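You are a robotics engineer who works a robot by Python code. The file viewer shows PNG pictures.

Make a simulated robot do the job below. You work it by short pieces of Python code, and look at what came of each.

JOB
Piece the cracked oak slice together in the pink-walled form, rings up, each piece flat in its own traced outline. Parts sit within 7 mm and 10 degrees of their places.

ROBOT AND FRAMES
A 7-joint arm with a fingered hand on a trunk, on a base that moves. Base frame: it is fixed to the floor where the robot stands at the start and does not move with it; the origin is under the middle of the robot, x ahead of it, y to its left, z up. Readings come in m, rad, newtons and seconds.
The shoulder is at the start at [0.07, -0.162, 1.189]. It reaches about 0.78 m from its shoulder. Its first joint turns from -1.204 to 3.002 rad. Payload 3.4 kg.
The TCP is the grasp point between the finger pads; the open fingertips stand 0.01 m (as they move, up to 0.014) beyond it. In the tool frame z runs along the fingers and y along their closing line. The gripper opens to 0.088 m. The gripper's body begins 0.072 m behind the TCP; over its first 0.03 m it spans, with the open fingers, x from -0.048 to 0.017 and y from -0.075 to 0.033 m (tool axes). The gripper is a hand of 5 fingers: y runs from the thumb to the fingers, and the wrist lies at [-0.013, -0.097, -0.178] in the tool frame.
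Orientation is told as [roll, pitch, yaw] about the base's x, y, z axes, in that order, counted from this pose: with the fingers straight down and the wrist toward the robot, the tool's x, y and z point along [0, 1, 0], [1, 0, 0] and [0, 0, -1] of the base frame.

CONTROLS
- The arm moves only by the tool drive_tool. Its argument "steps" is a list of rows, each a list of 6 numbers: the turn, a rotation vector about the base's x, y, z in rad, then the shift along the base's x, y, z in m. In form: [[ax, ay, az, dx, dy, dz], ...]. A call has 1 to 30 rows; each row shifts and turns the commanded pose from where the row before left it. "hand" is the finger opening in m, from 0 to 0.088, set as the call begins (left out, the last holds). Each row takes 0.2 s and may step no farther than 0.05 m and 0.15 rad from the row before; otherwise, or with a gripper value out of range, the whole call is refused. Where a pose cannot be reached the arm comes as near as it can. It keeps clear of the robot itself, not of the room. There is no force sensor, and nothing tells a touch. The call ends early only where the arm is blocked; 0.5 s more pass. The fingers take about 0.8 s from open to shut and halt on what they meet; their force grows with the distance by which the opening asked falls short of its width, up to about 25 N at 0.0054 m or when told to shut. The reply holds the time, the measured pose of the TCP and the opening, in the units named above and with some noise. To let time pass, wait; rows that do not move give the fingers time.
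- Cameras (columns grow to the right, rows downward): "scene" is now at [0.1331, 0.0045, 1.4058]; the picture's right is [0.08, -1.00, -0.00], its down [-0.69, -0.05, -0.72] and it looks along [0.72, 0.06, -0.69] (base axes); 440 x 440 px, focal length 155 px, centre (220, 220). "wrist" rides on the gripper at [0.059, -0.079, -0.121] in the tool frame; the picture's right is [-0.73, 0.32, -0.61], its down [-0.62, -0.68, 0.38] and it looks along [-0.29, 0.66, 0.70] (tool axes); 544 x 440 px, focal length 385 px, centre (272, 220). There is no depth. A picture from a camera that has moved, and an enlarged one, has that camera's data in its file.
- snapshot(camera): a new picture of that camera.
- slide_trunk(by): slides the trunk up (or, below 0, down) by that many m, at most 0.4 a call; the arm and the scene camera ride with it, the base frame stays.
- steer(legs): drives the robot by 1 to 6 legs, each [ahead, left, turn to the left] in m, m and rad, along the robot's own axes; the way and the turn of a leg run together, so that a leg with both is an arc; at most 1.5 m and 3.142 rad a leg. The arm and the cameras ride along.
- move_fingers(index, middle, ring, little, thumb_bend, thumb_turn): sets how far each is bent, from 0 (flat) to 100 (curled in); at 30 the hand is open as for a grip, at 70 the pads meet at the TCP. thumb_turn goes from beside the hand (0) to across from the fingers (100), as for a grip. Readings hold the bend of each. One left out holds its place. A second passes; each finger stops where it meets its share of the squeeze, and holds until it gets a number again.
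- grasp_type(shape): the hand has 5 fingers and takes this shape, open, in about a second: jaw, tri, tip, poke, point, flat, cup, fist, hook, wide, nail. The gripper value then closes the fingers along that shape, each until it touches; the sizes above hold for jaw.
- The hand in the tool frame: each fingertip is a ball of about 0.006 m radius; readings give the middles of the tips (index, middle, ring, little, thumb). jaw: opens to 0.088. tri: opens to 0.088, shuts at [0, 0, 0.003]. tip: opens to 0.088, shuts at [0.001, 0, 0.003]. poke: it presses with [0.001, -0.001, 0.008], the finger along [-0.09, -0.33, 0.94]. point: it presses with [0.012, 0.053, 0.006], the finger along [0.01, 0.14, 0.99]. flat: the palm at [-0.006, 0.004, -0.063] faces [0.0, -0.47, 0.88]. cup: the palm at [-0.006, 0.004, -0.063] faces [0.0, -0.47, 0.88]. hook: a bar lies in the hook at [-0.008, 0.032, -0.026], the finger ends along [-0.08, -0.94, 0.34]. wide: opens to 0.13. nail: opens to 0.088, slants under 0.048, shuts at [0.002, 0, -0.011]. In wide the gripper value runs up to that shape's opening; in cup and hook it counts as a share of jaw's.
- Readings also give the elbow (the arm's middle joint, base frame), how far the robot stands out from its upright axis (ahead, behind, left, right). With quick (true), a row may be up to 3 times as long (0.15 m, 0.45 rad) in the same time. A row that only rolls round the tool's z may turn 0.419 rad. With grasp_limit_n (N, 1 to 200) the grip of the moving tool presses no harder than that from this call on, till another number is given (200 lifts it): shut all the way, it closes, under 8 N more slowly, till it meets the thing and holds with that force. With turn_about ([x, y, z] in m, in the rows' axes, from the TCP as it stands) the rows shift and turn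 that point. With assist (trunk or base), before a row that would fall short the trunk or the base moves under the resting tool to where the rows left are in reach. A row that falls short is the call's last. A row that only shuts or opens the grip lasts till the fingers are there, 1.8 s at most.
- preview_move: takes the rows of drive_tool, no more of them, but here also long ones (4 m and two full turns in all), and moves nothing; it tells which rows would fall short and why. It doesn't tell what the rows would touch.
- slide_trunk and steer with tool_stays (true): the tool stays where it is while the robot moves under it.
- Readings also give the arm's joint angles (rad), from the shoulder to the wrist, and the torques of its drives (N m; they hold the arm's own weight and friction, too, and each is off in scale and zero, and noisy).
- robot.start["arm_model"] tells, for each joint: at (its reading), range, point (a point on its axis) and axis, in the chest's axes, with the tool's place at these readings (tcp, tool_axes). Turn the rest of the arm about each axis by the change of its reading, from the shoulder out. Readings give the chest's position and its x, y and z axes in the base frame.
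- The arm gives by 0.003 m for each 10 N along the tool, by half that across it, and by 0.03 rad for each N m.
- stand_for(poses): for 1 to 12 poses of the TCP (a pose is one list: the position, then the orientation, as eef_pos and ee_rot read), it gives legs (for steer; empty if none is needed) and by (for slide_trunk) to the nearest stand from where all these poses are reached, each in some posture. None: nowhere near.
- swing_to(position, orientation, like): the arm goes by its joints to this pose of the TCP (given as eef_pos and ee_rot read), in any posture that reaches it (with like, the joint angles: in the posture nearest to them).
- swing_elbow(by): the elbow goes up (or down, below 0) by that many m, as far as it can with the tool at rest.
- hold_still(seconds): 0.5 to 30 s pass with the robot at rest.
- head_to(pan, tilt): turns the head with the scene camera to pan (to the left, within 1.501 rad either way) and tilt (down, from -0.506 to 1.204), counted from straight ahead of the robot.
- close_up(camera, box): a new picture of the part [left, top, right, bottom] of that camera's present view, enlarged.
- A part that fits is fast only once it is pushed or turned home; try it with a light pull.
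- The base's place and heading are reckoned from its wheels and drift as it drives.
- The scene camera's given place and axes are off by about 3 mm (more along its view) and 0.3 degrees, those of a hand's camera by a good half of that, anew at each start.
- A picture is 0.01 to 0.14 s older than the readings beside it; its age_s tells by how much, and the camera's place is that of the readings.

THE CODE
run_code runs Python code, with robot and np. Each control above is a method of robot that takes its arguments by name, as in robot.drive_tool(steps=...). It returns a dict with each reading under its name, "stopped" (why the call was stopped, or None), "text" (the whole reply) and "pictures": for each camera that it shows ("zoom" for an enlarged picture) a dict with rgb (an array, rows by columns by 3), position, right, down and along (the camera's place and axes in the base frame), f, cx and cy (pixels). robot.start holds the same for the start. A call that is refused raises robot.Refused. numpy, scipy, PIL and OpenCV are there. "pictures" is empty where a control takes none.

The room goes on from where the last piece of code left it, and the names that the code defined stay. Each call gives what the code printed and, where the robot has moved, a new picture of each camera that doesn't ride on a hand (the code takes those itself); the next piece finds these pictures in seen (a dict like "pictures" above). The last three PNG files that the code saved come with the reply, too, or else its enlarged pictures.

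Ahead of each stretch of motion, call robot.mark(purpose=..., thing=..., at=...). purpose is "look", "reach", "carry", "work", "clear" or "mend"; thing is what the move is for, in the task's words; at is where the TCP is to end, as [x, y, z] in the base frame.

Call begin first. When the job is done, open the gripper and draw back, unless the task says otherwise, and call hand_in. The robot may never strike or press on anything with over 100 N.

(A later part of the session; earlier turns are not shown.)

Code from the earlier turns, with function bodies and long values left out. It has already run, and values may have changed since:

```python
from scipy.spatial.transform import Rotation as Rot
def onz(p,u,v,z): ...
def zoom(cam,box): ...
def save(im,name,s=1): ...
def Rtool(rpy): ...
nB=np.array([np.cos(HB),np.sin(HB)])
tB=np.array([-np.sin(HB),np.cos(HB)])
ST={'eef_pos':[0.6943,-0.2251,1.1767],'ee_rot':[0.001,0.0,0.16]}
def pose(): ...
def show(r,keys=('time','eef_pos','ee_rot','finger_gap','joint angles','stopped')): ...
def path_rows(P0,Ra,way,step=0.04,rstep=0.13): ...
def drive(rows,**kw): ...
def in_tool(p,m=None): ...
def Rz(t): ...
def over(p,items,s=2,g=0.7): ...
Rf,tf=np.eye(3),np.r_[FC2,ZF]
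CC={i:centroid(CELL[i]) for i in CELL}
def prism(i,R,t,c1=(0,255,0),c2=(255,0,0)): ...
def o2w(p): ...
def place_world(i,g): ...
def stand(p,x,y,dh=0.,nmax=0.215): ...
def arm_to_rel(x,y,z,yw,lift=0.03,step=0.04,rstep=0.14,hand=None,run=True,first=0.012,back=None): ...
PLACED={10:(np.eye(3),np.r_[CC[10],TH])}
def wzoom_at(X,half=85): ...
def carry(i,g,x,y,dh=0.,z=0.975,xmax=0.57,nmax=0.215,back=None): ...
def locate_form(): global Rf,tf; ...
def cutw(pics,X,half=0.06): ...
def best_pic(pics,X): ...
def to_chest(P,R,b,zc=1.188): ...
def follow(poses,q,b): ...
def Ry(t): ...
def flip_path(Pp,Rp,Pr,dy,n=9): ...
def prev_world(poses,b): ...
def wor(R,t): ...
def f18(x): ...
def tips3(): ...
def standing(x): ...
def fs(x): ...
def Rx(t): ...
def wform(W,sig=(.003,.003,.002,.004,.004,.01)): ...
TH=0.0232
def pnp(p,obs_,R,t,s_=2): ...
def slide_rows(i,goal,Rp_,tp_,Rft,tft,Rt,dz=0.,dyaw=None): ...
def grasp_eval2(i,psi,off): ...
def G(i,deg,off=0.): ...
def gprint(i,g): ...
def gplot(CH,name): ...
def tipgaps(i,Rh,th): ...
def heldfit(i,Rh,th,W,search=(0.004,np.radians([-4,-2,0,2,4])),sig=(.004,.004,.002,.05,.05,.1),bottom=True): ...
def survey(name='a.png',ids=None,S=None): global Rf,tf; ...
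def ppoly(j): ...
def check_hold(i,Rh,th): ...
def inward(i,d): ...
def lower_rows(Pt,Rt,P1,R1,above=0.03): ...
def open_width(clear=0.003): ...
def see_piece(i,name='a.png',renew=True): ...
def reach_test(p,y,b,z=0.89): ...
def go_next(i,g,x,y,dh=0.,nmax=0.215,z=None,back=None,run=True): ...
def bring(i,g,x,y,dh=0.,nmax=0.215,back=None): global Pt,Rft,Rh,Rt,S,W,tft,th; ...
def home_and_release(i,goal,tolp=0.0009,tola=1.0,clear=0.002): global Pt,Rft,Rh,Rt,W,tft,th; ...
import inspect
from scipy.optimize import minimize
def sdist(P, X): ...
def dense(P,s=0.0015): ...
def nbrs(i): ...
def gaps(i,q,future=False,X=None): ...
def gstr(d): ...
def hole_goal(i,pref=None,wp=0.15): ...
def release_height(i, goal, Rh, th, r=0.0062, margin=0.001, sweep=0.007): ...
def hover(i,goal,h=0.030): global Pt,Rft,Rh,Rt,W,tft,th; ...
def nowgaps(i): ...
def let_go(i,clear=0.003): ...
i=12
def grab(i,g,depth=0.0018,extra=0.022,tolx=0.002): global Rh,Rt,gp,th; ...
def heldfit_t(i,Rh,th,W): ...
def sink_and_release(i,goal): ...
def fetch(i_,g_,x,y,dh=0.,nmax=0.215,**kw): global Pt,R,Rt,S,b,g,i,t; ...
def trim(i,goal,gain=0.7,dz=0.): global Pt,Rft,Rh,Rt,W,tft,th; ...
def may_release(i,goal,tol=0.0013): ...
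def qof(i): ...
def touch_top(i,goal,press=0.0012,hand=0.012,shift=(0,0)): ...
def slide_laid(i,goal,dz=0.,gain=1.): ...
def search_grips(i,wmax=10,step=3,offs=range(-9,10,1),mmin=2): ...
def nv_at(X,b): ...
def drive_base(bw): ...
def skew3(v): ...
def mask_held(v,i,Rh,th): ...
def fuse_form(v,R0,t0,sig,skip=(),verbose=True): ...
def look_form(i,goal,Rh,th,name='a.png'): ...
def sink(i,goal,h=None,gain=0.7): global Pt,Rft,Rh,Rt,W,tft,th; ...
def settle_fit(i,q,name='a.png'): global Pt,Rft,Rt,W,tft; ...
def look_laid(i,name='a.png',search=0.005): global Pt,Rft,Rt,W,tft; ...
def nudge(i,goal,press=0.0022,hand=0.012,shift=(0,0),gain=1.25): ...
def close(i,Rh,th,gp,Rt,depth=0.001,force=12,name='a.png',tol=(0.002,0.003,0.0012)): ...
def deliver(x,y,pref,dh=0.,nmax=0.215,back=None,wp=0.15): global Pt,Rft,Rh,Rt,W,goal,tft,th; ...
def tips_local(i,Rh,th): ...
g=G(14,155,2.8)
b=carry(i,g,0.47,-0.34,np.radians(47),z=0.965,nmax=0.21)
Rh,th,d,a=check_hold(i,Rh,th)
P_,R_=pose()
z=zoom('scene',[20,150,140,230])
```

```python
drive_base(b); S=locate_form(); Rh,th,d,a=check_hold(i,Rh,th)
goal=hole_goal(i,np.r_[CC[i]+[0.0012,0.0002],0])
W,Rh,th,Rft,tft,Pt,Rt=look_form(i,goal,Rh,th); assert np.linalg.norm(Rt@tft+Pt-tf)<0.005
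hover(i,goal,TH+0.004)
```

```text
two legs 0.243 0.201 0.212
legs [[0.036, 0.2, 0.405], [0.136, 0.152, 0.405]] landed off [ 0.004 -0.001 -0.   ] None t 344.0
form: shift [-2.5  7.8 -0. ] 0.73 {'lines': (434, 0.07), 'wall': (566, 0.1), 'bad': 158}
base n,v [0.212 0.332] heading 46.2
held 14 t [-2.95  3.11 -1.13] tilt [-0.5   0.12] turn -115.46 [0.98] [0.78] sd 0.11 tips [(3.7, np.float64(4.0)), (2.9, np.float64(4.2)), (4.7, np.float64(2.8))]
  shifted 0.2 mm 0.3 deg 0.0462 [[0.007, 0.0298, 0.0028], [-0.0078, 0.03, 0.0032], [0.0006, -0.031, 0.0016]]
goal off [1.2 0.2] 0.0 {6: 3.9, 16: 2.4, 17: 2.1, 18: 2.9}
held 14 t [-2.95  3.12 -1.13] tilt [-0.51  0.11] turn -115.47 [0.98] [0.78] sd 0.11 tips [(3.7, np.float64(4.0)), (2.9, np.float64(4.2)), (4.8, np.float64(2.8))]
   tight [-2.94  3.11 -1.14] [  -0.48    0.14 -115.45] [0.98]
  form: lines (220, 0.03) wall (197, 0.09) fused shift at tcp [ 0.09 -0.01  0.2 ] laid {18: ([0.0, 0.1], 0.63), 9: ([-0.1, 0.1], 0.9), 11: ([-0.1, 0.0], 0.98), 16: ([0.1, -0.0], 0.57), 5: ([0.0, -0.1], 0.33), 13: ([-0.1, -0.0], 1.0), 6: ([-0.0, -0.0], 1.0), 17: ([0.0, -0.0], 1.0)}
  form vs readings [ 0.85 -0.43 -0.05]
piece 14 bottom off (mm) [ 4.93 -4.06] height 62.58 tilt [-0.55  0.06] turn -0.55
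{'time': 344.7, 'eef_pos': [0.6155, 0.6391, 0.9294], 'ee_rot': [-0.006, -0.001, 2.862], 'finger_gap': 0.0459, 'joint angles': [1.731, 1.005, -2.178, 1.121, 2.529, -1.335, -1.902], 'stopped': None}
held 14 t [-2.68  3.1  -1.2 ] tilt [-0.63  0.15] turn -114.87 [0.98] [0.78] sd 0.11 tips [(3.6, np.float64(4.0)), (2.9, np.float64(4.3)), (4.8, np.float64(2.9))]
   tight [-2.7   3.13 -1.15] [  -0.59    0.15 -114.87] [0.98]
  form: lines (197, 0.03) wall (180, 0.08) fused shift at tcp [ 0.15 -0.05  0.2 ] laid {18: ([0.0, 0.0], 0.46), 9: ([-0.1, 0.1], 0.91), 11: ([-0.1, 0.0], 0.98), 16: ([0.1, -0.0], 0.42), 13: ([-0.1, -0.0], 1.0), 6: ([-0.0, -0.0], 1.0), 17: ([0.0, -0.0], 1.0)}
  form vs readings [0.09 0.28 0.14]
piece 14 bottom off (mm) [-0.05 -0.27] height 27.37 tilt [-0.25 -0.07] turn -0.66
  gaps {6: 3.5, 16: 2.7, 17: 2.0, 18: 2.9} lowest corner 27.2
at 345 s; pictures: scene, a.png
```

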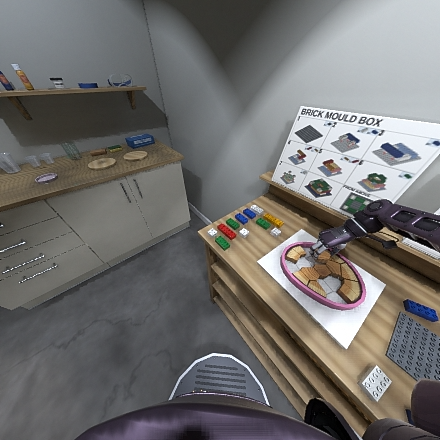

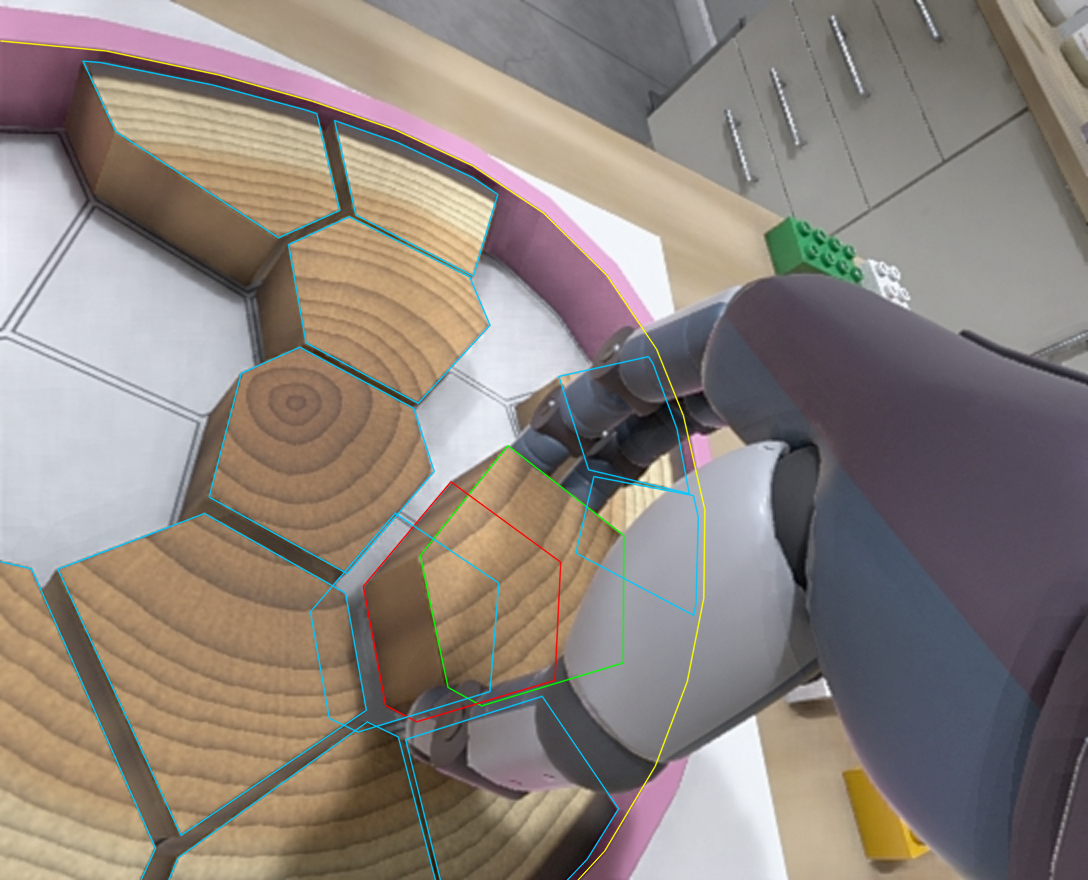

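```python
sink(i,goal)
if may_release(i,goal,0.0015): print(let_go(i))
```

```text
corr [0.07 0.2 ]
{'time': 346.0, 'eef_pos': [0.6136, 0.6381, 0.9127], 'ee_rot': [-0.005, 0.0, 2.869], 'finger_gap': 0.0459, 'joint angles': [1.653, 1.007, -2.1, 1.107, 2.491, -1.332, -1.908], 'stopped': None}
held 14 t [-2.97  3.17 -1.19] tilt [-0.52  0.15] turn -115.49 [0.98] [0.78] sd 0.13 tips [(3.6, np.float64(4.0)), (2.8, np.float64(4.3)), (4.8, np.float64(2.9))]
   tight [-2.95  3.14 -1.22] [  -0.49    0.18 -115.48] [0.98]
  form: lines (186, 0.04) wall (136, 0.08) fused shift at tcp [ 0.19 -0.08  0.19] laid {18: ([0.0, 0.1], 0.38), 9: ([-0.1, 0.1], 0.91), 11: ([-0.1, 0.0], 0.99), 16: ([0.1, -0.1], 0.38), 13: ([-0.1, -0.0], 1.0), 6: ([-0.0, -0.0], 0.99), 17: ([0.0, -0.0], 0.93)}
  form vs readings [-0.32 -0.34 -0.02]
piece 14 bottom off (mm) [-1.58 -0.26] height 11.82 tilt [-0.24 -0.09] turn 0.44
  release height 11.8
  gaps {6: 2.8, 16: 3.8, 17: 2.3, 18: 4.3} lowest corner 11.7
at 346 s; pictures: scene, a.png
```

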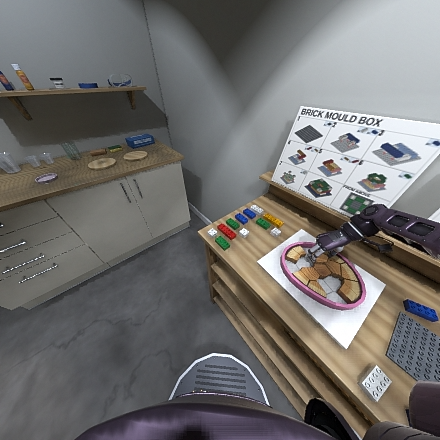

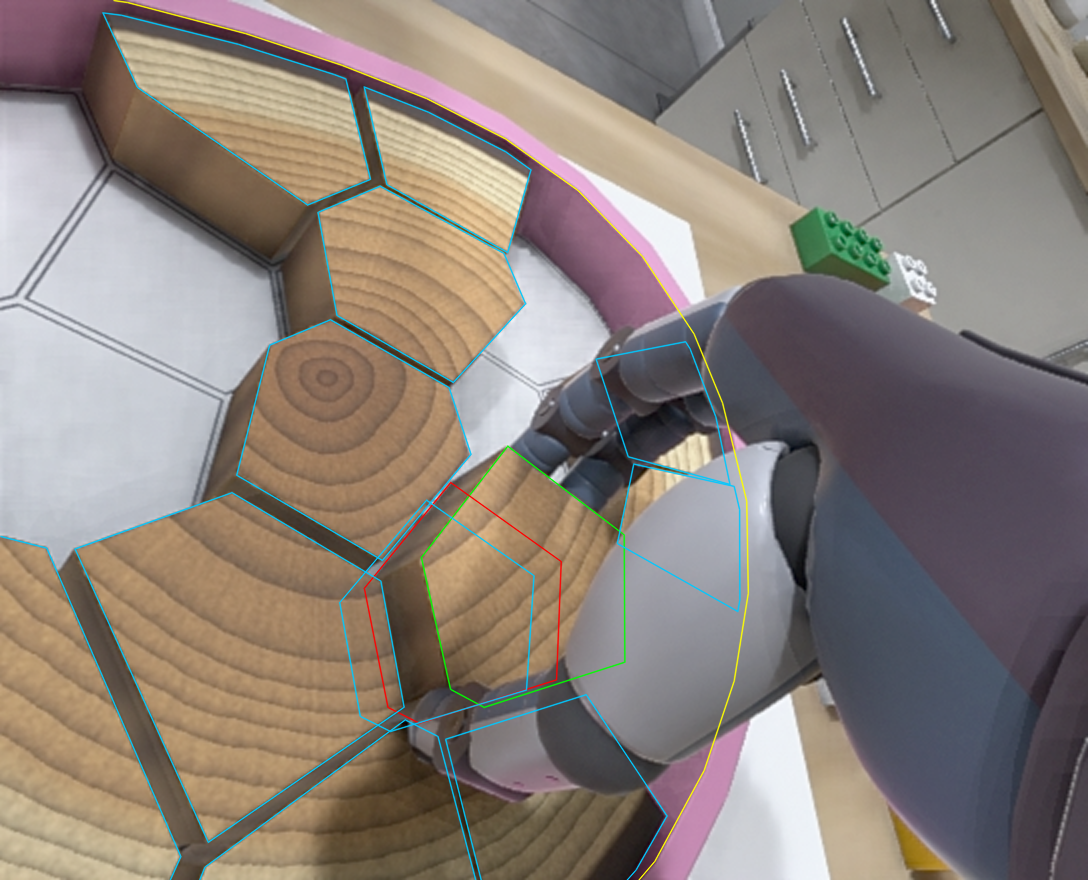

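```python
goal=goal+[0.0005,0,0]; trim(i,goal,0.8)
if may_release(i,goal,0.0015): print(let_go(i))
```

```text
trim [1.58 0.46 0.  ] -0.35
held 14 t [-2.94  3.12 -1.24] tilt [-0.53  0.21] turn -115.47 [0.98] [0.78] sd 0.13 tips [(3.7, np.float64(4.0)), (2.9, np.float64(4.3)), (4.7, np.float64(3.0))]
   tight [-2.95  3.13 -1.23] [  -0.49    0.21 -115.46] [0.98]
  form: lines (190, 0.04) wall (121, 0.09) fused shift at tcp [ 0.19 -0.07  0.2 ] laid {18: ([0.0, 0.1], 0.42), 9: ([-0.1, 0.1], 0.91), 11: ([-0.1, 0.0], 0.99), 16: ([0.1, -0.1], 0.34), 13: ([-0.1, -0.0], 1.0), 6: ([-0.0, -0.0], 1.0), 17: ([0.0, -0.0], 0.93)}
  form vs readings [ 0.17  0.16 -0.3 ]
piece 14 bottom off (mm) [0.11 0.1 ] height 12.03 tilt [-0.21 -0.01] turn -0.03
  gaps {6: 4.4, 16: 1.8, 17: 2.0, 18: 2.4} lowest corner 11.9
348.1 0.0581 [[0.008, 0.0358, 0.0033], [-0.0081, 0.0355, 0.0037], [0.0002, -0.036, 0.0015]]
  form: lines (203, 0.04) wall (124, 0.08) fused shift at tcp [0.14 0.03 0.09] laid {18: ([-0.0, 0.2], 0.38), 9: ([-0.1, 0.1], 0.91), 11: ([-0.1, -0.0], 0.99), 13: ([-0.1, 0.0], 1.0), 6: ([-0.0, 0.0], 1.0), 17: ([0.1, -0.6], 1.0)}
settled [0.98] [0.92]
piece 14 bottom off (mm) [0.71 1.21] height -0.57 tilt [ 0.02 -0.11] turn -5.86
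piece 14 bottom off (mm) [0.81 0.95] height -0.23 tilt [-0. -0.] turn -5.85
  gaps {3: -0.7, 6: 2.9, 8: 0.8, 16: 1.3, 17: 1.7, 18: 4.0}
True
at 348 s; pictures: scene, a.png
```

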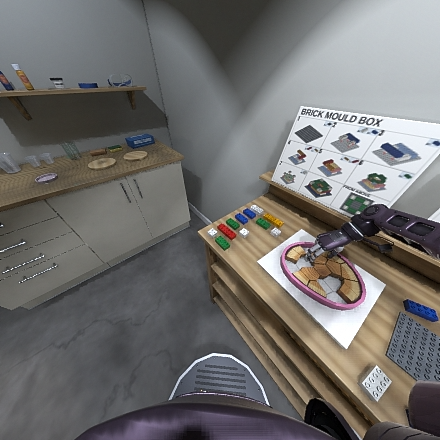

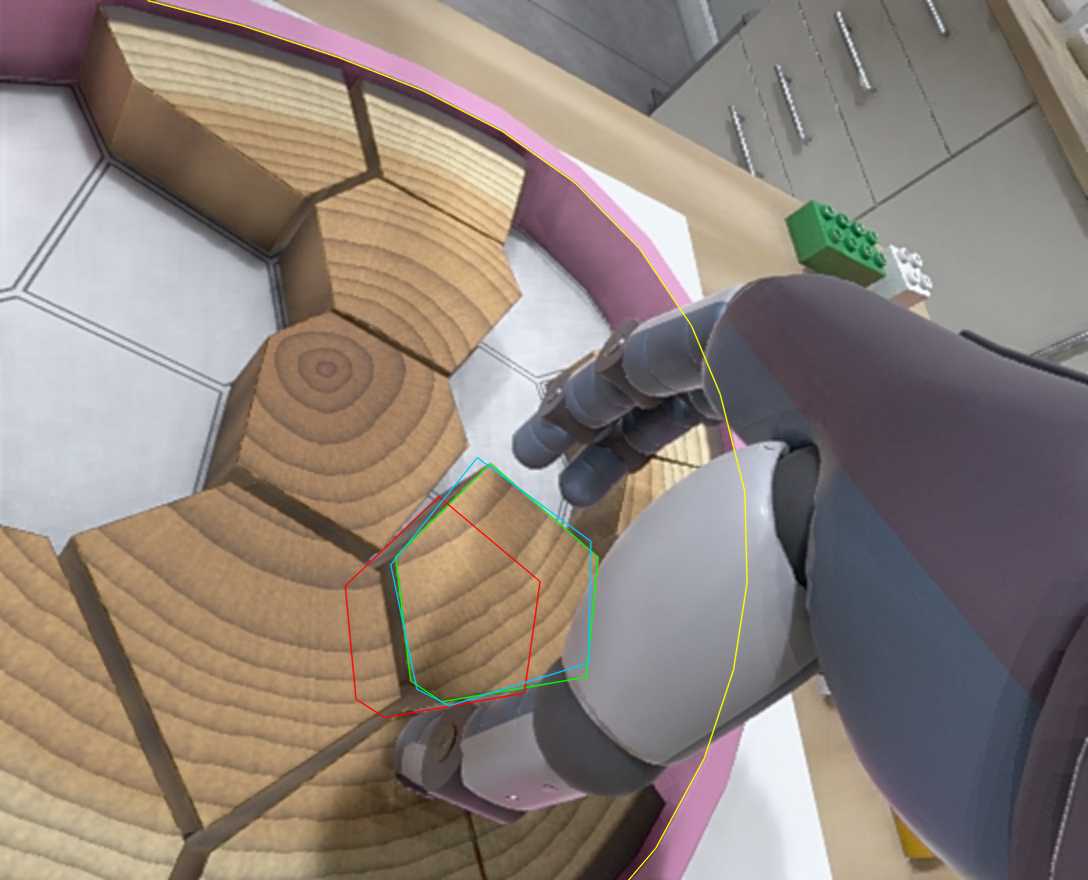

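```python
def best_clear(i,future=False):
    pref=np.r_[CC[i],0]
    def f(u):
        gs=np.array(list(gaps(i,pref+u*[1e-3,1e-3,0.02],future).values()))*1e3; return np.log(np.exp(-4*gs).sum())/4+0.01*(u**2).sum()
    u=minimize(f,np.zeros(3),method='Nelder-Mead',options=dict(initial_simplex=np.vstack([np.zeros(3),0.7*np.eye(3)]),xatol=0.02,fatol=1e-4)).x; q=pref+u*[1e-3,1e-3,0.02]
    print(i,'best at',np.round(u[:2],1),round(np.degrees(q[2]),1),gstr(gaps(i,q,future))); return q
PLACED[17]=(PLACED[17][0],PLACED[17][1]+[0.0001,-0.0006,0])
for j in (3,8,1,0,2,4): best_clear(j); best_clear(j,True)
```

```text
3 best at [0.4 1. ] -0.1 {10: 0.7, 14: 0.4, 16: 5.4, 'wall': 0.4}
3 best at [0.4 1. ] -0.1 {8: 2.9, 10: 0.7, 14: 0.4, 16: 5.4, 'wall': 0.4}
8 best at [-0.3  0. ] -2.7 {6: 1.8, 10: 3.5, 13: 1.5, 14: 1.5, 15: 1.4}
8 best at [-0.5 -0.4] -1.0 {1: 1.4, 3: 2.6, 6: 1.7, 10: 4.0, 13: 1.6, 14: 1.2, 15: 1.3}
1 best at [1.4 1.3] -0.9 {11: 1.9, 13: 1.7, 15: 1.8, 'wall': 1.6}
1 best at [0.7 1. ] -0.9 {8: 1.4, 11: 1.5, 13: 1.8, 15: 2.5, 'wall': 1.3}
0 best at [-4.7 -1. ] 0.0 {5: 6.6, 6: 2.6, 7: 2.6, 12: 4.6, 17: 6.2}
0 best at [ 0.1 -0.5] 0.0 {2: 2.2, 4: 1.7, 5: 1.9, 6: 1.9, 7: 2.4, 12: 2.5, 17: 2.0}
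2 best at [ 17.1 -37.7] -8.6 {6: 28.5, 9: 28.6, 13: 42.4}
2 best at [-0.6 -0.4] 0.1 {0: 2.4, 4: 1.5, 6: 1.4, 9: 1.6, 13: 2.7}
4 best at [ 0.1 -0.1] 0.0 {7: 1.4, 9: 1.4, 'wall': 1.4}
4 best at [ 0.1 -0.1] 0.0 {0: 2.0, 2: 2.1, 7: 1.4, 9: 1.4, 'wall': 1.4}
at 348 s; pictures: none, as the robot has not moved
```

```python
def tool_in_form(): return Rft.T,-Rft.T@tft
def plan_push(i,tip,final,start,psi,tilt,h=0.0195):
    # final/start: xy of the pushing tip's centre in the form frame; tilt>0 lowers the fingers against the thumb
    Rn=Rz(psi)@Ry(tilt)@Rtool([0,0,0]); T=np.array(tips3()); T[:,2]=0.0033
    Rc,Pc=tool_in_form(); Ps=np.r_[start,h]-Rn@T[tip]; Pe=np.r_[final,h]-Rn@T[tip]
    for nm,P_ in(('start',Ps),('end',Pe)):
        for k in range(3):
            X=P_+Rn@T[k]; print(nm,k,np.round(X*1e3,1),{j:round(float(sdist(ppoly(j),X[None,:2])[0])*1e3,1) for j in PLACED if sdist(ppoly(j),X[None,:2])[0]<0.012})
    return Rc,Pc,Rn,Ps,Pe
def rows_form(Pc,Rc,way,step=0.02):
    return path_rows(Rf@Pc,Rf@Rc,[(Rf@P_,Rf@R_) for P_,R_ in way],step=step,rstep=0.1)
goal=np.r_[CC[i]+[0.0024,-0.0006],0]; print(gstr(gaps(i,goal,True)))
nrm=np.array([np.cos(np.radians(158.5)),np.sin(np.radians(158.5))]); Pcon=goal[:2]+np.array([-0.0263,-0.0024]); fin=Pcon+0.0056*nrm
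Rc,Pc,Rn,Ps,Pe=plan_push(i,0,fin,fin+0.007*nrm,np.radians(161),np.radians(10.5))
print(np.round(Pc*1e3,1),np.round(Ps*1e3,1))
rows=rows_form(Pc,Rc,[(np.r_[Ps[:2],Pc[2]+0.002],Rot.from_matrix([Rc,Rn]).mean().as_matrix()),(Ps,Rn)])+rows_form(Ps,Rn,[(Pe,Rn)],step=0.0036)
print(np.round(rows,4)); print(robot.preview_move(steps=rows)['text'])
```

```text
{3: 2.4, 6: 4.0, 8: 4.5, 16: 1.5, 17: 1.6, 18: 1.5}
start 0 [-5.5 32.5 19.5] {6: 11.9, 14: 9.0}
start 1 [ 0.1 47.6 19.6] {14: 11.1}
start 2 [63.8 16.9 32.6] {18: -1.2, 16: 2.6, 17: 11.9, 14: 8.0}
end 0 [ 1.1 29.9 19.5] {6: 8.5, 14: 2.1}
end 1 [ 6.6 45.  19.6] {14: 4.1}
end 2 [70.3 14.3 32.6] {18: -6.0, 16: 7.3}
[33.5 27.2 33.3] [29.9 28.8 29.3]
[[-0.0115 -0.0448  0.028  -0.0019  0.0005  0.001 ]
 [-0.0115 -0.0448  0.028  -0.0019  0.0005  0.001 ]
 [-0.0115 -0.0448  0.028  -0.     -0.     -0.003 ]
 [-0.0115 -0.0448  0.028  -0.     -0.     -0.003 ]
 [ 0.      0.      0.      0.0034 -0.0007 -0.    ]
 [ 0.      0.      0.      0.0034 -0.0007 -0.    ]]
every row is in reach
fingertips at the last pose, as now bent (base frame): [[0.586, 0.637, 0.899], [0.588, 0.653, 0.898], [0.621, 0.66, 0.956], [0.622, 0.669, 0.962], [0.656, 0.633, 0.913]]
at 348 s; pictures: scene
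```

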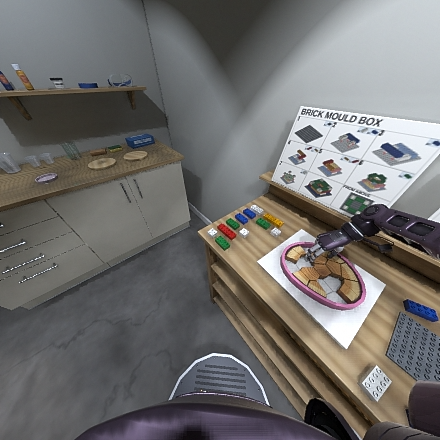

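```python
robot.mark(purpose='mend',thing='oak piece 14',at=[*map(float,Rf@Pe+tf)])
show(drive(rows)); PLACED[i]=(Rz(np.radians(-2)),np.r_[goal[:2],TH]); look_laid(i)
```

```text
{'time': 349.7, 'eef_pos': [0.6198, 0.6391, 0.9089], 'ee_rot': [0.002, 0.184, 2.98], 'finger_gap': 0.058, 'joint angles': [1.714, 0.986, -2.14, 1.206, 2.297, -1.279, -1.857], 'stopped': None}
  form: lines (253, 0.06) wall (106, 0.1) fused shift at tcp [0.13 0.01 0.11] laid {18: ([0.1, 0.1], 0.68), 9: ([-0.1, 0.1], 0.78), 11: ([-0.1, -0.0], 0.99), 5: ([0.0, 0.0], 0.44), 13: ([-0.1, 0.0], 1.0), 6: ([-0.0, 0.0], 1.0), 17: ([-0.0, -0.1], 1.0)}
laid [0.98] [0.88] tcp in form [37.3 26.7 30. ] tip bottoms [14.2, 13.9, 29.1]
piece 14 bottom off (mm) [ 3.74 -0.55] height -0.19 tilt [-0. -0.] turn -2.04
  gaps {3: 1.6, 6: 4.3, 8: 5.1, 16: -0.0, 17: 1.1, 18: 0.4}
at 350 s; pictures: scene, a.png
```

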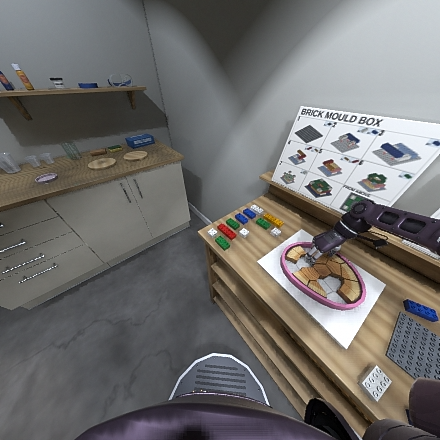

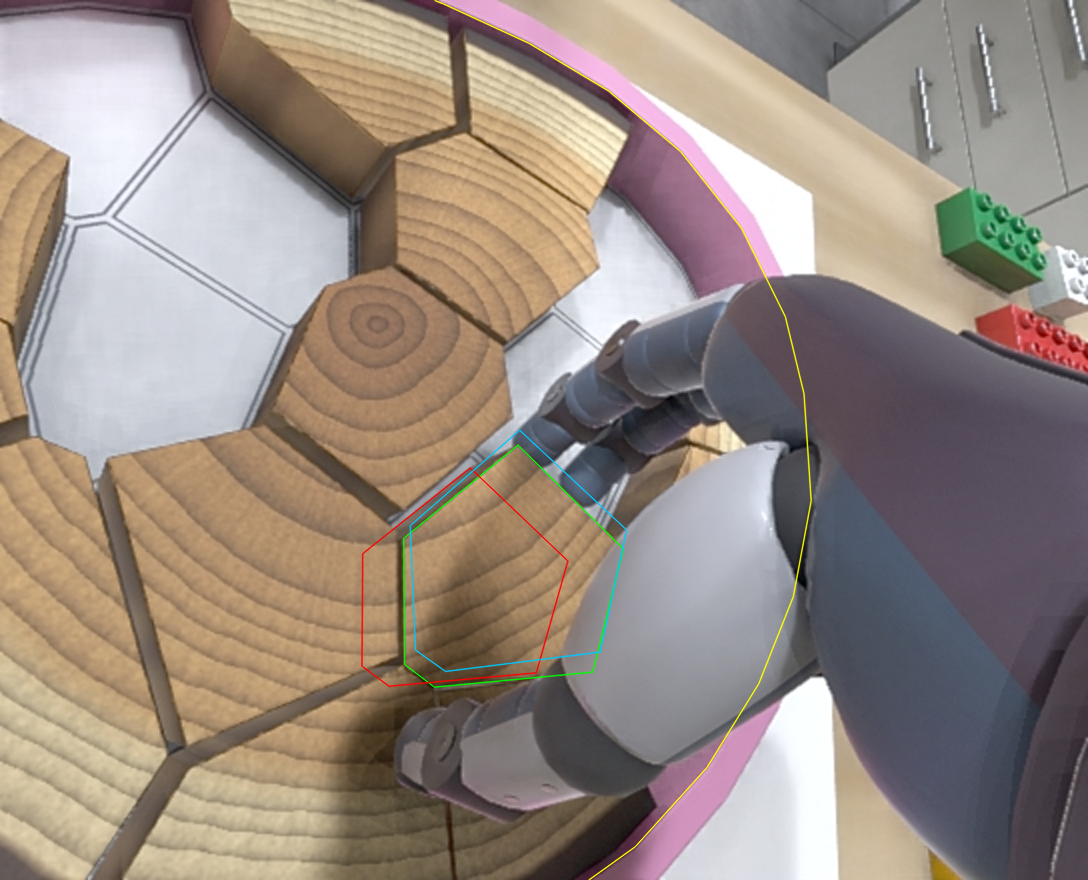

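```python
PRE=np.zeros(3)
src=inspect.getsource(arm_to_rel).replace("[(P+[0,0,first],R),(P1,Rl)]","[(P+PRE+[0,0,first],R),(P1+PRE,Rl)]").replace("    if lift<=0: P1=P; Rl=R","    P1=P1+PRE; PRE[:]=0\n    if lift<=0: P1=P; Rl=R"); exec(src)
PRE[:]=Rf@np.r_[0.004*nrm,0]
fetch(8,G(8,112,0),0.565,-0.2)
for j in (3,8,1): best_clear(j)
```

```text
8 place  112 pick  -16 wedge  0.4 margin  8 off   0 w 48 skew -0.1 wall  29 [ 0.  0. -1.]
pick rel [ 0.565 -0.2  ] -26
{'time': 354.1, 'eef_pos': [0.5214, 0.7525, 0.989], 'ee_rot': [-0.006, -0.002, 0.684], 'finger_gap': 0.0575, 'joint angles': [1.901, 0.805, -2.098, 1.904, 1.012, -1.248, 1.7], 'stopped': None}
form (366, 0.06) (556, 0.09)
10 off   1.6   1.1 turn  -0.6  moved  0.0 -0.1 [0.98] [0.95] 
18 off   1.7  -1.2 turn   0.1  moved  0.0 -0.0 [1.0] [1.0] 
 9 off  -0.3  -1.0 turn   0.2  moved  0.0 -0.0 [0.98] [0.9] 
 7 off  -0.6  -1.0 turn   0.0  moved -0.0  0.0 [0.97] [0.96] 
11 off  -0.3   1.8 turn  -0.9  moved  0.0 -0.0 [0.99] [0.99] 
12 off  -2.3  -2.5 turn  -0.2  moved -0.1 -0.0 [0.98] [0.97] 
16 off   2.7  -1.8 turn  -0.8  moved  0.1  0.0 [0.99] [0.98] 
15 off   2.5   0.5 turn  -2.7  moved -0.0 -0.1 [0.99] [0.99] 
 5 off  -0.0  -2.7 turn  -1.5  moved -0.0  0.0 [0.99] [0.97] 
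13 off  -1.1   0.1 turn   0.2  moved  0.0 -0.1 [0.99] [1.0] 
 6 off  -1.3  -0.6 turn   0.1  moved -0.0 -0.1 [0.98] [1.0] 
17 off   0.6  -0.9 turn  -1.6  moved -0.1 -0.1 [0.99] [1.0] 
14 off   3.8  -0.8 turn  -2.1  moved  0.1 -0.3 [0.99] [1.0] 
two legs 0.252 0.216 0.216
legs [[-0.126, -0.155, -0.403], [-0.026, -0.199, -0.403]] landed off [-0.005  0.009 -0.002] None t 357.1
tray: seen [0, 4, 8] resid [0.  0.1 0. ] drift change [-2.7 -2.1] -0.17
base n,v [ 0.213 -0.056] heading 0.0
seen 8 [ 0.6 -0.3  0. ] [0.93] [1.0]
  edges [ 0.23 -0.15 -0.39] [(104, -0.01), (34, -0.01)]
  texture renewed
[ 0.029  0.003 -0.101] [ 0.566  -0.2108]
3 best at [ 0.8 -0.6] -0.6 {10: 1.6, 14: 1.5, 16: 4.1, 'wall': 1.5}
8 best at [ 0.7 -0. ] -2.1 {6: 1.5, 10: 3.1, 13: 2.3, 14: 4.9, 15: 1.5}
1 best at [1.4 1.2] -1.0 {11: 1.9, 13: 1.7, 15: 1.8, 'wall': 1.6}
at 357 s; pictures: scene, b.png, a.png
```

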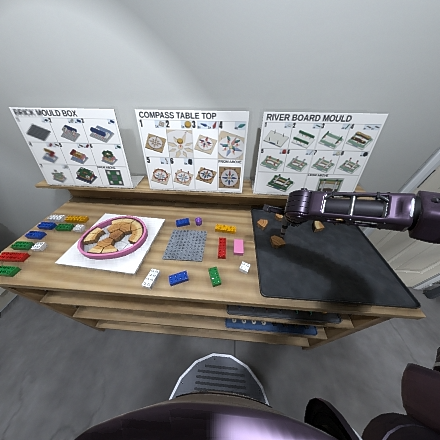

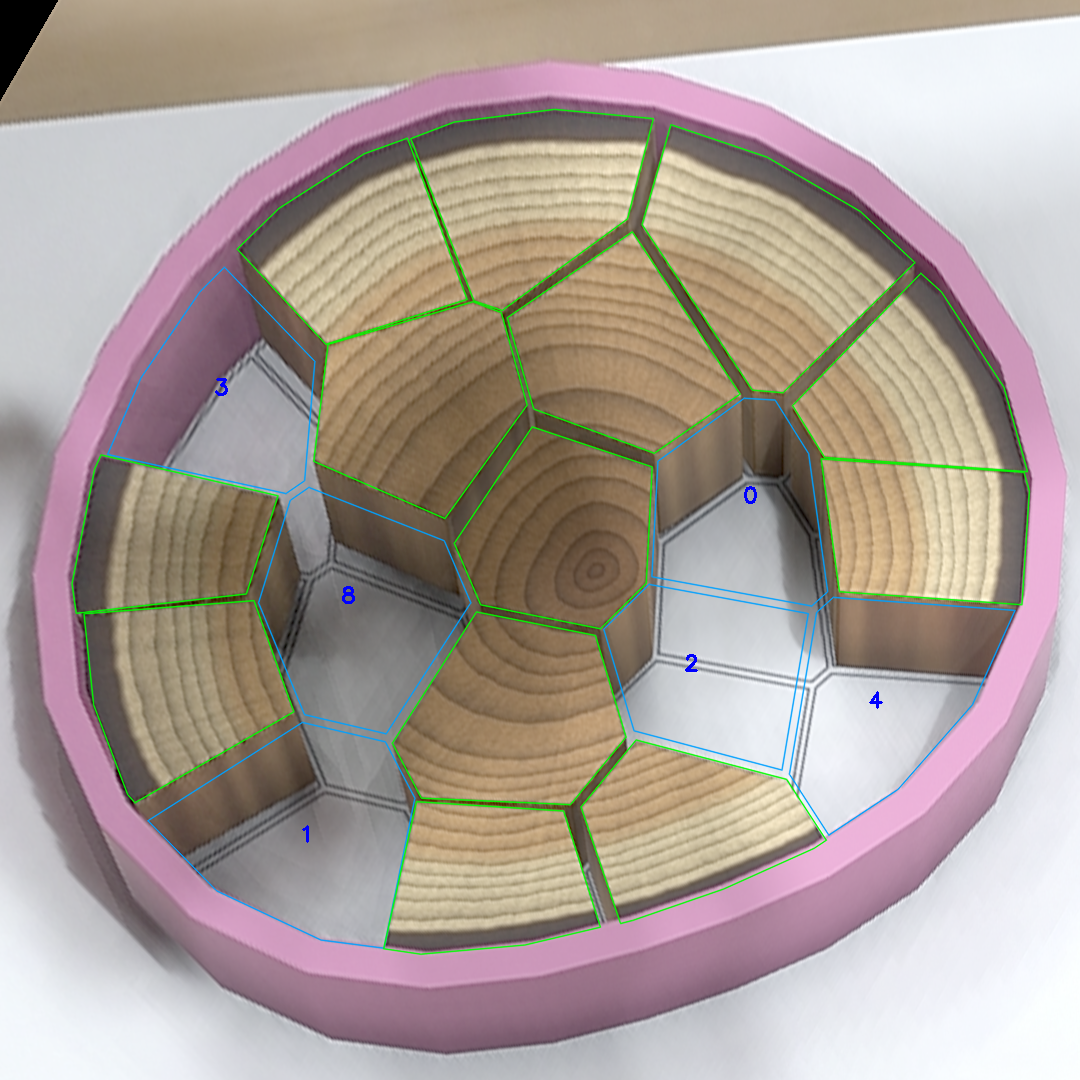

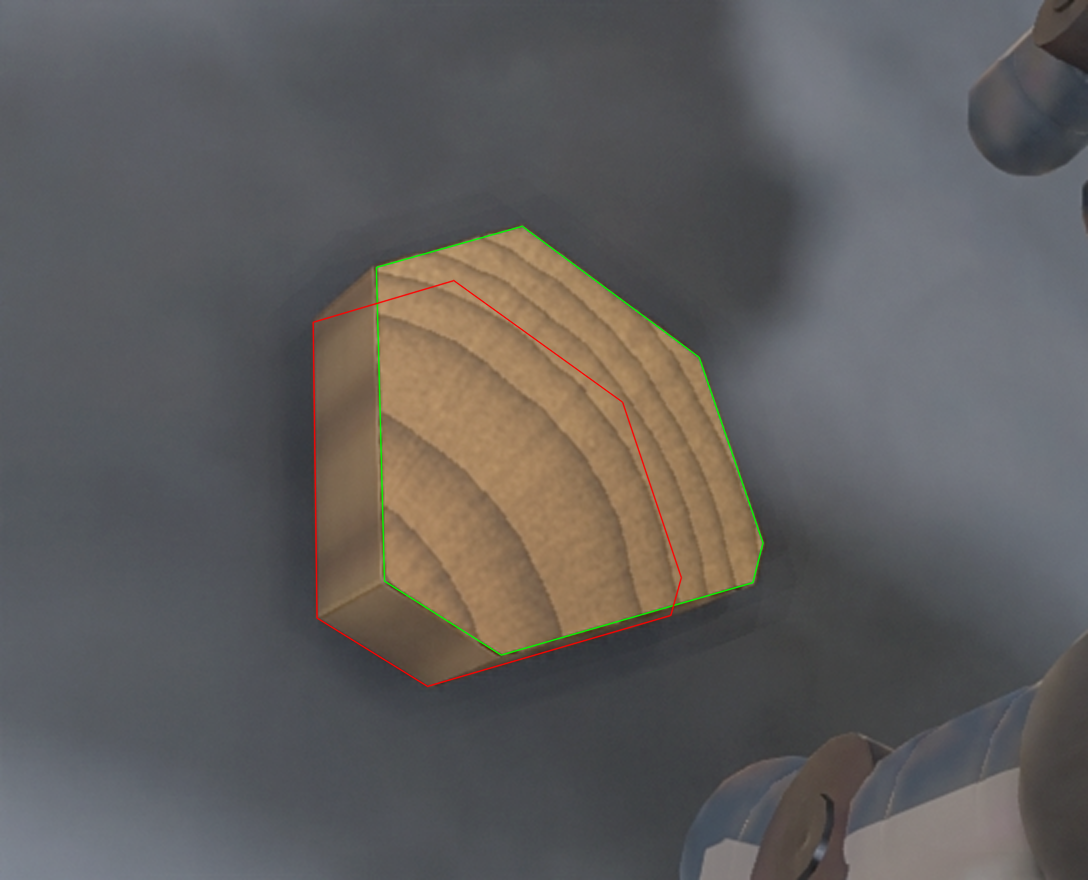

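```python
grab(i,g,depth=0.0018,extra=0.02)
pw,yw=place_world(i,g); print(reach_test(pw,yw,stand(pw,0.525,-0.06),z=0.915))
```

```text
{'time': 358.6, 'eef_pos': [0.8338, -0.0401, 0.8847], 'ee_rot': [0.006, 0.002, -0.124], 'finger_gap': 0.069, 'joint angles': [1.648, 0.712, -2.136, 1.681, 0.829, -1.059, 1.777], 'stopped': None}
grip point in tool [ 0.02 -0.56 -2.65] {'ncc': [0.98], 'vis': [0.79], 'edge': [(65, 0.0), (33, -0.02)], 'sd': array([0.02, 0.07, 0.1 , 0.07, 0.12, 0.09])}
360.7 0.0431 [[0.0072, 0.0272, 0.0042], [-0.007, 0.0282, 0.0035], [0.0001, -0.0289, 0.0031]]
held 8 t [-0.05  2.44 -2.4 ] tilt [ 0.5  -0.24] turn -158.18 [0.97] [0.77] sd 0.12 tips [(2.4, np.float64(6.6)), (3.3, np.float64(6.1)), (4.8, np.float64(5.4))]
([0.52, -0.06], 103, '>30')
at 361 s; pictures: scene, a.png
```

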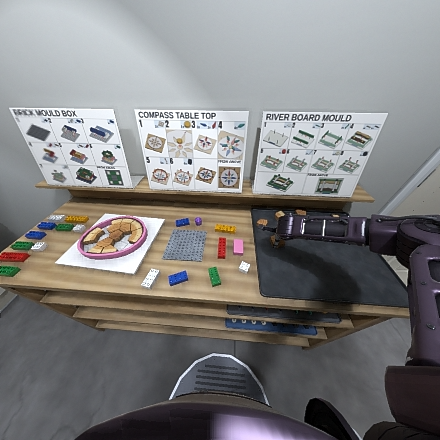

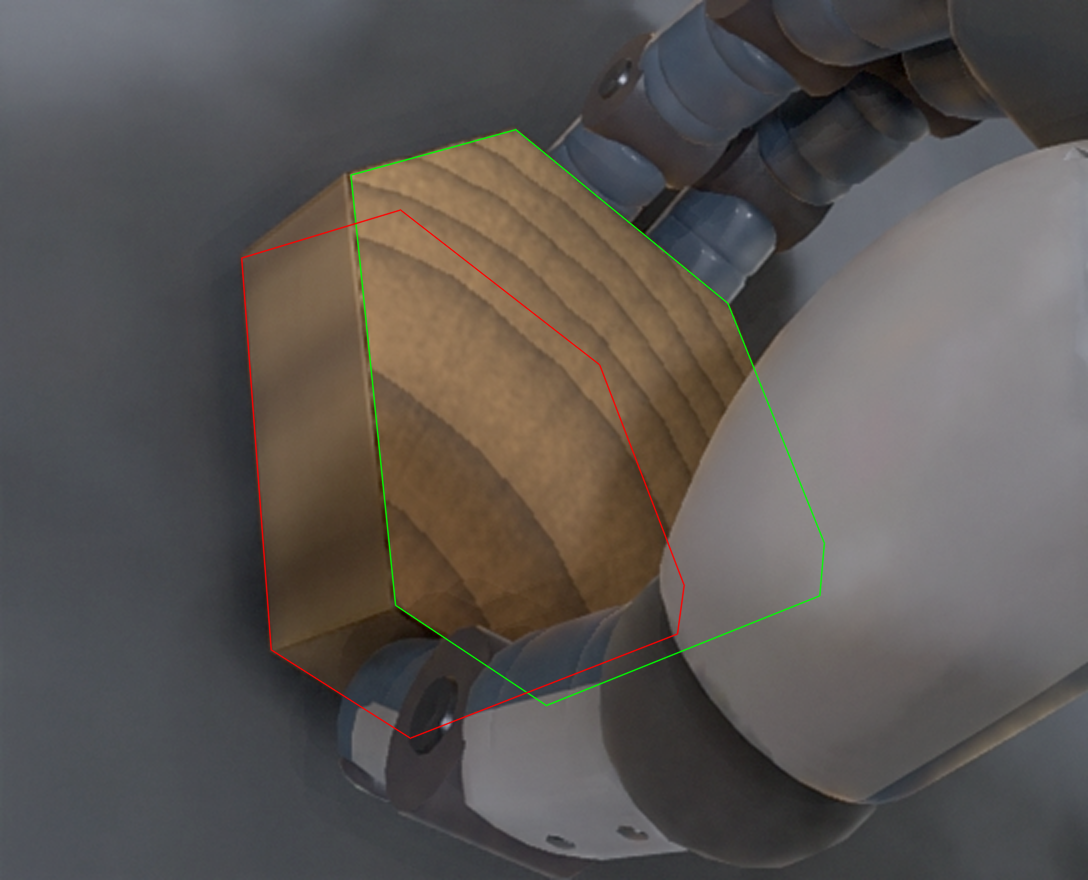

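```python
deliver(0.53,-0.06,np.r_[CC[i]+[0.0022,-0.0005],np.radians(-1.5)])
```

```text
place rel [ 0.53 -0.06] 103
{'time': 365.3, 'eef_pos': [0.7538, 0.0855, 0.9649], 'ee_rot': [-0.005, -0.005, 2.111], 'finger_gap': 0.0429, 'joint angles': [1.55, 0.555, -1.7, 1.258, 2.215, -1.168, -1.26], 'stopped': None}
held 8 t [ 0.46  2.01 -2.61] tilt [1.1  0.08] turn -157.61 [0.95] [0.78] sd 0.12 tips [(2.8, np.float64(6.6)), (2.1, np.float64(5.7)), (4.1, np.float64(5.8))]
  shifted 0.7 mm 0.9 deg 0.0429 [[0.0072, 0.0272, 0.0042], [-0.0077, 0.0265, 0.003], [0.0008, -0.0287, 0.0032]]
legs [[-0.005, 0.587, -0.001]] landed off [ 0.    -0.007  0.006] None t 368.9
form: shift [-0.1  7.1 -0. ] 0.34 {'lines': (284, 0.07), 'wall': (541, 0.09), 'bad': 140}
base n,v [0.204 0.521] heading -0.0
held 8 t [2.44 1.92 1.52] tilt [1.53 0.83] turn -156.09 [0.98] [0.82] sd 0.1 tips [(2.8, np.float64(2.2)), (2.9, np.float64(2.7)), (4.4, np.float64(2.1))]
  shifted 4.6 mm 1.7 deg 0.0424 [[0.0072, 0.0272, 0.0042], [-0.0085, 0.0269, 0.0043], [0.0019, -0.0291, 0.0032]]
goal off [1.88 0.28] -1.59 {6: 1.4, 10: 2.6, 13: 3.3, 14: 3.9, 15: 1.6}
held 8 t [2.44 1.94 1.52] tilt [1.52 0.81] turn -156.1 [0.98] [0.82] sd 0.1 tips [(2.8, np.float64(2.2)), (2.9, np.float64(2.7)), (4.4, np.float64(2.1))]
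   tight [2.44 1.94 1.53] [   1.52    0.81 -156.1 ] [0.98]
  form: lines (100, 0.05) wall (189, 0.1) fused shift at tcp [-0.03 -0.11  0.16] laid {11: ([-0.1, -0.0], 0.97), 13: ([-0.1, 0.0], 1.0), 6: ([0.1, 0.0], 0.88), 14: ([0.1, 0.1], 0.48)}
  form vs readings [-0.13  0.03 -0.34]
piece 8 bottom off (mm) [ -2.15 -15.3 ] height 62.28 tilt [ 0.19 -1.83] turn -0.78
{'time': 370.0, 'eef_pos': [0.5673, 0.6567, 0.9307], 'ee_rot': [0.026, -0.012, 2.129], 'finger_gap': 0.0418, 'joint angles': [1.466, 0.463, -1.686, 1.119, 2.211, -1.182, -1.321], 'stopped': None}
held 8 t [2.05 1.9  1.52] tilt [1.68 0.78] turn -156.89 [0.99] [0.81] sd 0.1 tips [(2.9, np.float64(2.2)), (2.8, np.float64(2.7)), (4.8, np.float64(1.7))]
   tight [2.05 1.9  1.51] [   1.68    0.78 -156.89] [0.99]
  form: lines (73, 0.04) wall (151, 0.08) fused shift at tcp [0.12 0.   0.12] laid {11: ([-0.1, -0.0], 0.93), 15: ([-0.0, 0.1], 0.31), 13: ([-0.1, 0.0], 1.0), 6: ([0.0, 0.0], 0.64), 14: ([0.0, 0.0], 0.41)}
  form vs readings [-0.19  1.04  0.34]
piece 8 bottom off (mm) [1.41 1.26] height 26.41 tilt [-0.08 -0.05] turn 0.8
  gaps {6: 2.1, 10: 1.0, 13: 5.3, 14: 2.9, 15: 0.8} lowest corner 26.4
at 370 s; pictures: scene, a.png
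```

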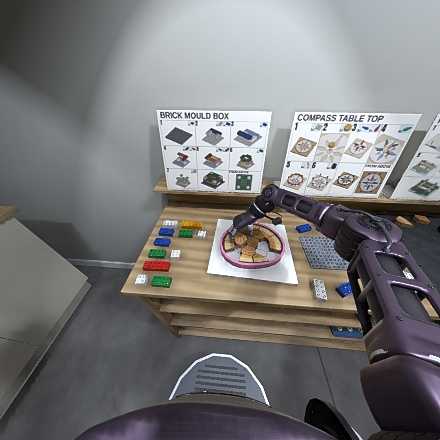

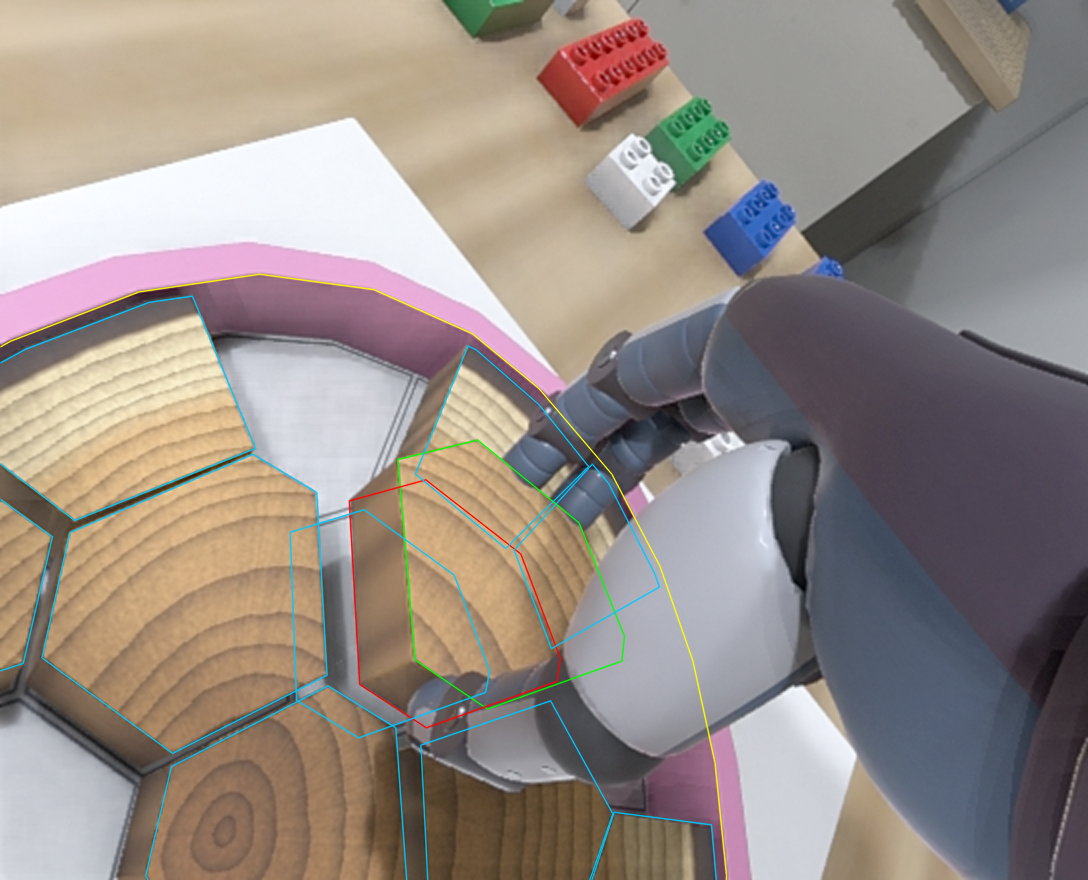

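```python
sink(i,goal,gain=0.6)
if may_release(i,goal,0.002): print(let_go(i))
```

```text
corr [-0.85 -0.78]
{'time': 371.6, 'eef_pos': [0.5658, 0.6536, 0.9141], 'ee_rot': [0.029, -0.014, 2.118], 'finger_gap': 0.0421, 'joint angles': [1.429, 0.464, -1.682, 1.112, 2.196, -1.159, -1.335], 'stopped': None}
held 8 t [1.51 2.05 1.78] tilt [1.93 0.6 ] turn -157.88 [0.98] [0.82] sd 0.17 tips [(2.8, np.float64(2.0)), (2.4, np.float64(2.6)), (4.3, np.float64(1.3))]
   tight [1.61 1.89 1.55] [   1.89    0.75 -157.87] [0.98]
  form: lines (87, 0.06) wall (171, 0.09) fused shift at tcp [-0.12 -0.23  0.04] laid {11: ([-0.1, -0.0], 0.95), 15: ([-0.1, 0.1], 0.35), 13: ([-0.0, 0.1], 0.93), 6: ([0.1, 0.1], 0.57), 14: ([0.1, 0.1], 0.35)}
  form vs readings [-0.56 -0.33  0.94]
piece 8 bottom off (mm) [ 0.71 -0.33] height 9.22 tilt [ 0.05 -0.15] turn 1.32
  release height 9.4
  gaps {6: 0.9, 10: 2.7, 13: 3.7, 14: 2.9, 15: 1.9} lowest corner 9.1
372.8 0.0536 [[0.0064, 0.0322, 0.0039], [-0.0076, 0.0321, 0.0034], [-0.001, -0.0329, 0.003]]
  form: lines (81, 0.03) wall (168, 0.09) fused shift at tcp [-0.01 -0.13  0.1 ] laid {11: ([-0.1, -0.0], 0.95), 15: ([-0.1, 0.2], 0.44), 13: ([-0.1, 0.0], 1.0), 6: ([0.1, -0.1], 0.57), 14: ([0.0, 0.1], 0.31)}
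settled [0.99] [0.96]
piece 8 bottom off (mm) [-0.5   1.36] height -0.75 tilt [-0.  0.] turn -0.88
piece 8 bottom off (mm) [-0.52  1.06] height -0.36 tilt [-0. -0.] turn -0.89
  gaps {1: 1.0, 3: 1.9, 6: 3.1, 10: 2.6, 13: 2.8, 14: 6.3, 15: -0.1}
True
at 373 s; pictures: scene, a.png
```

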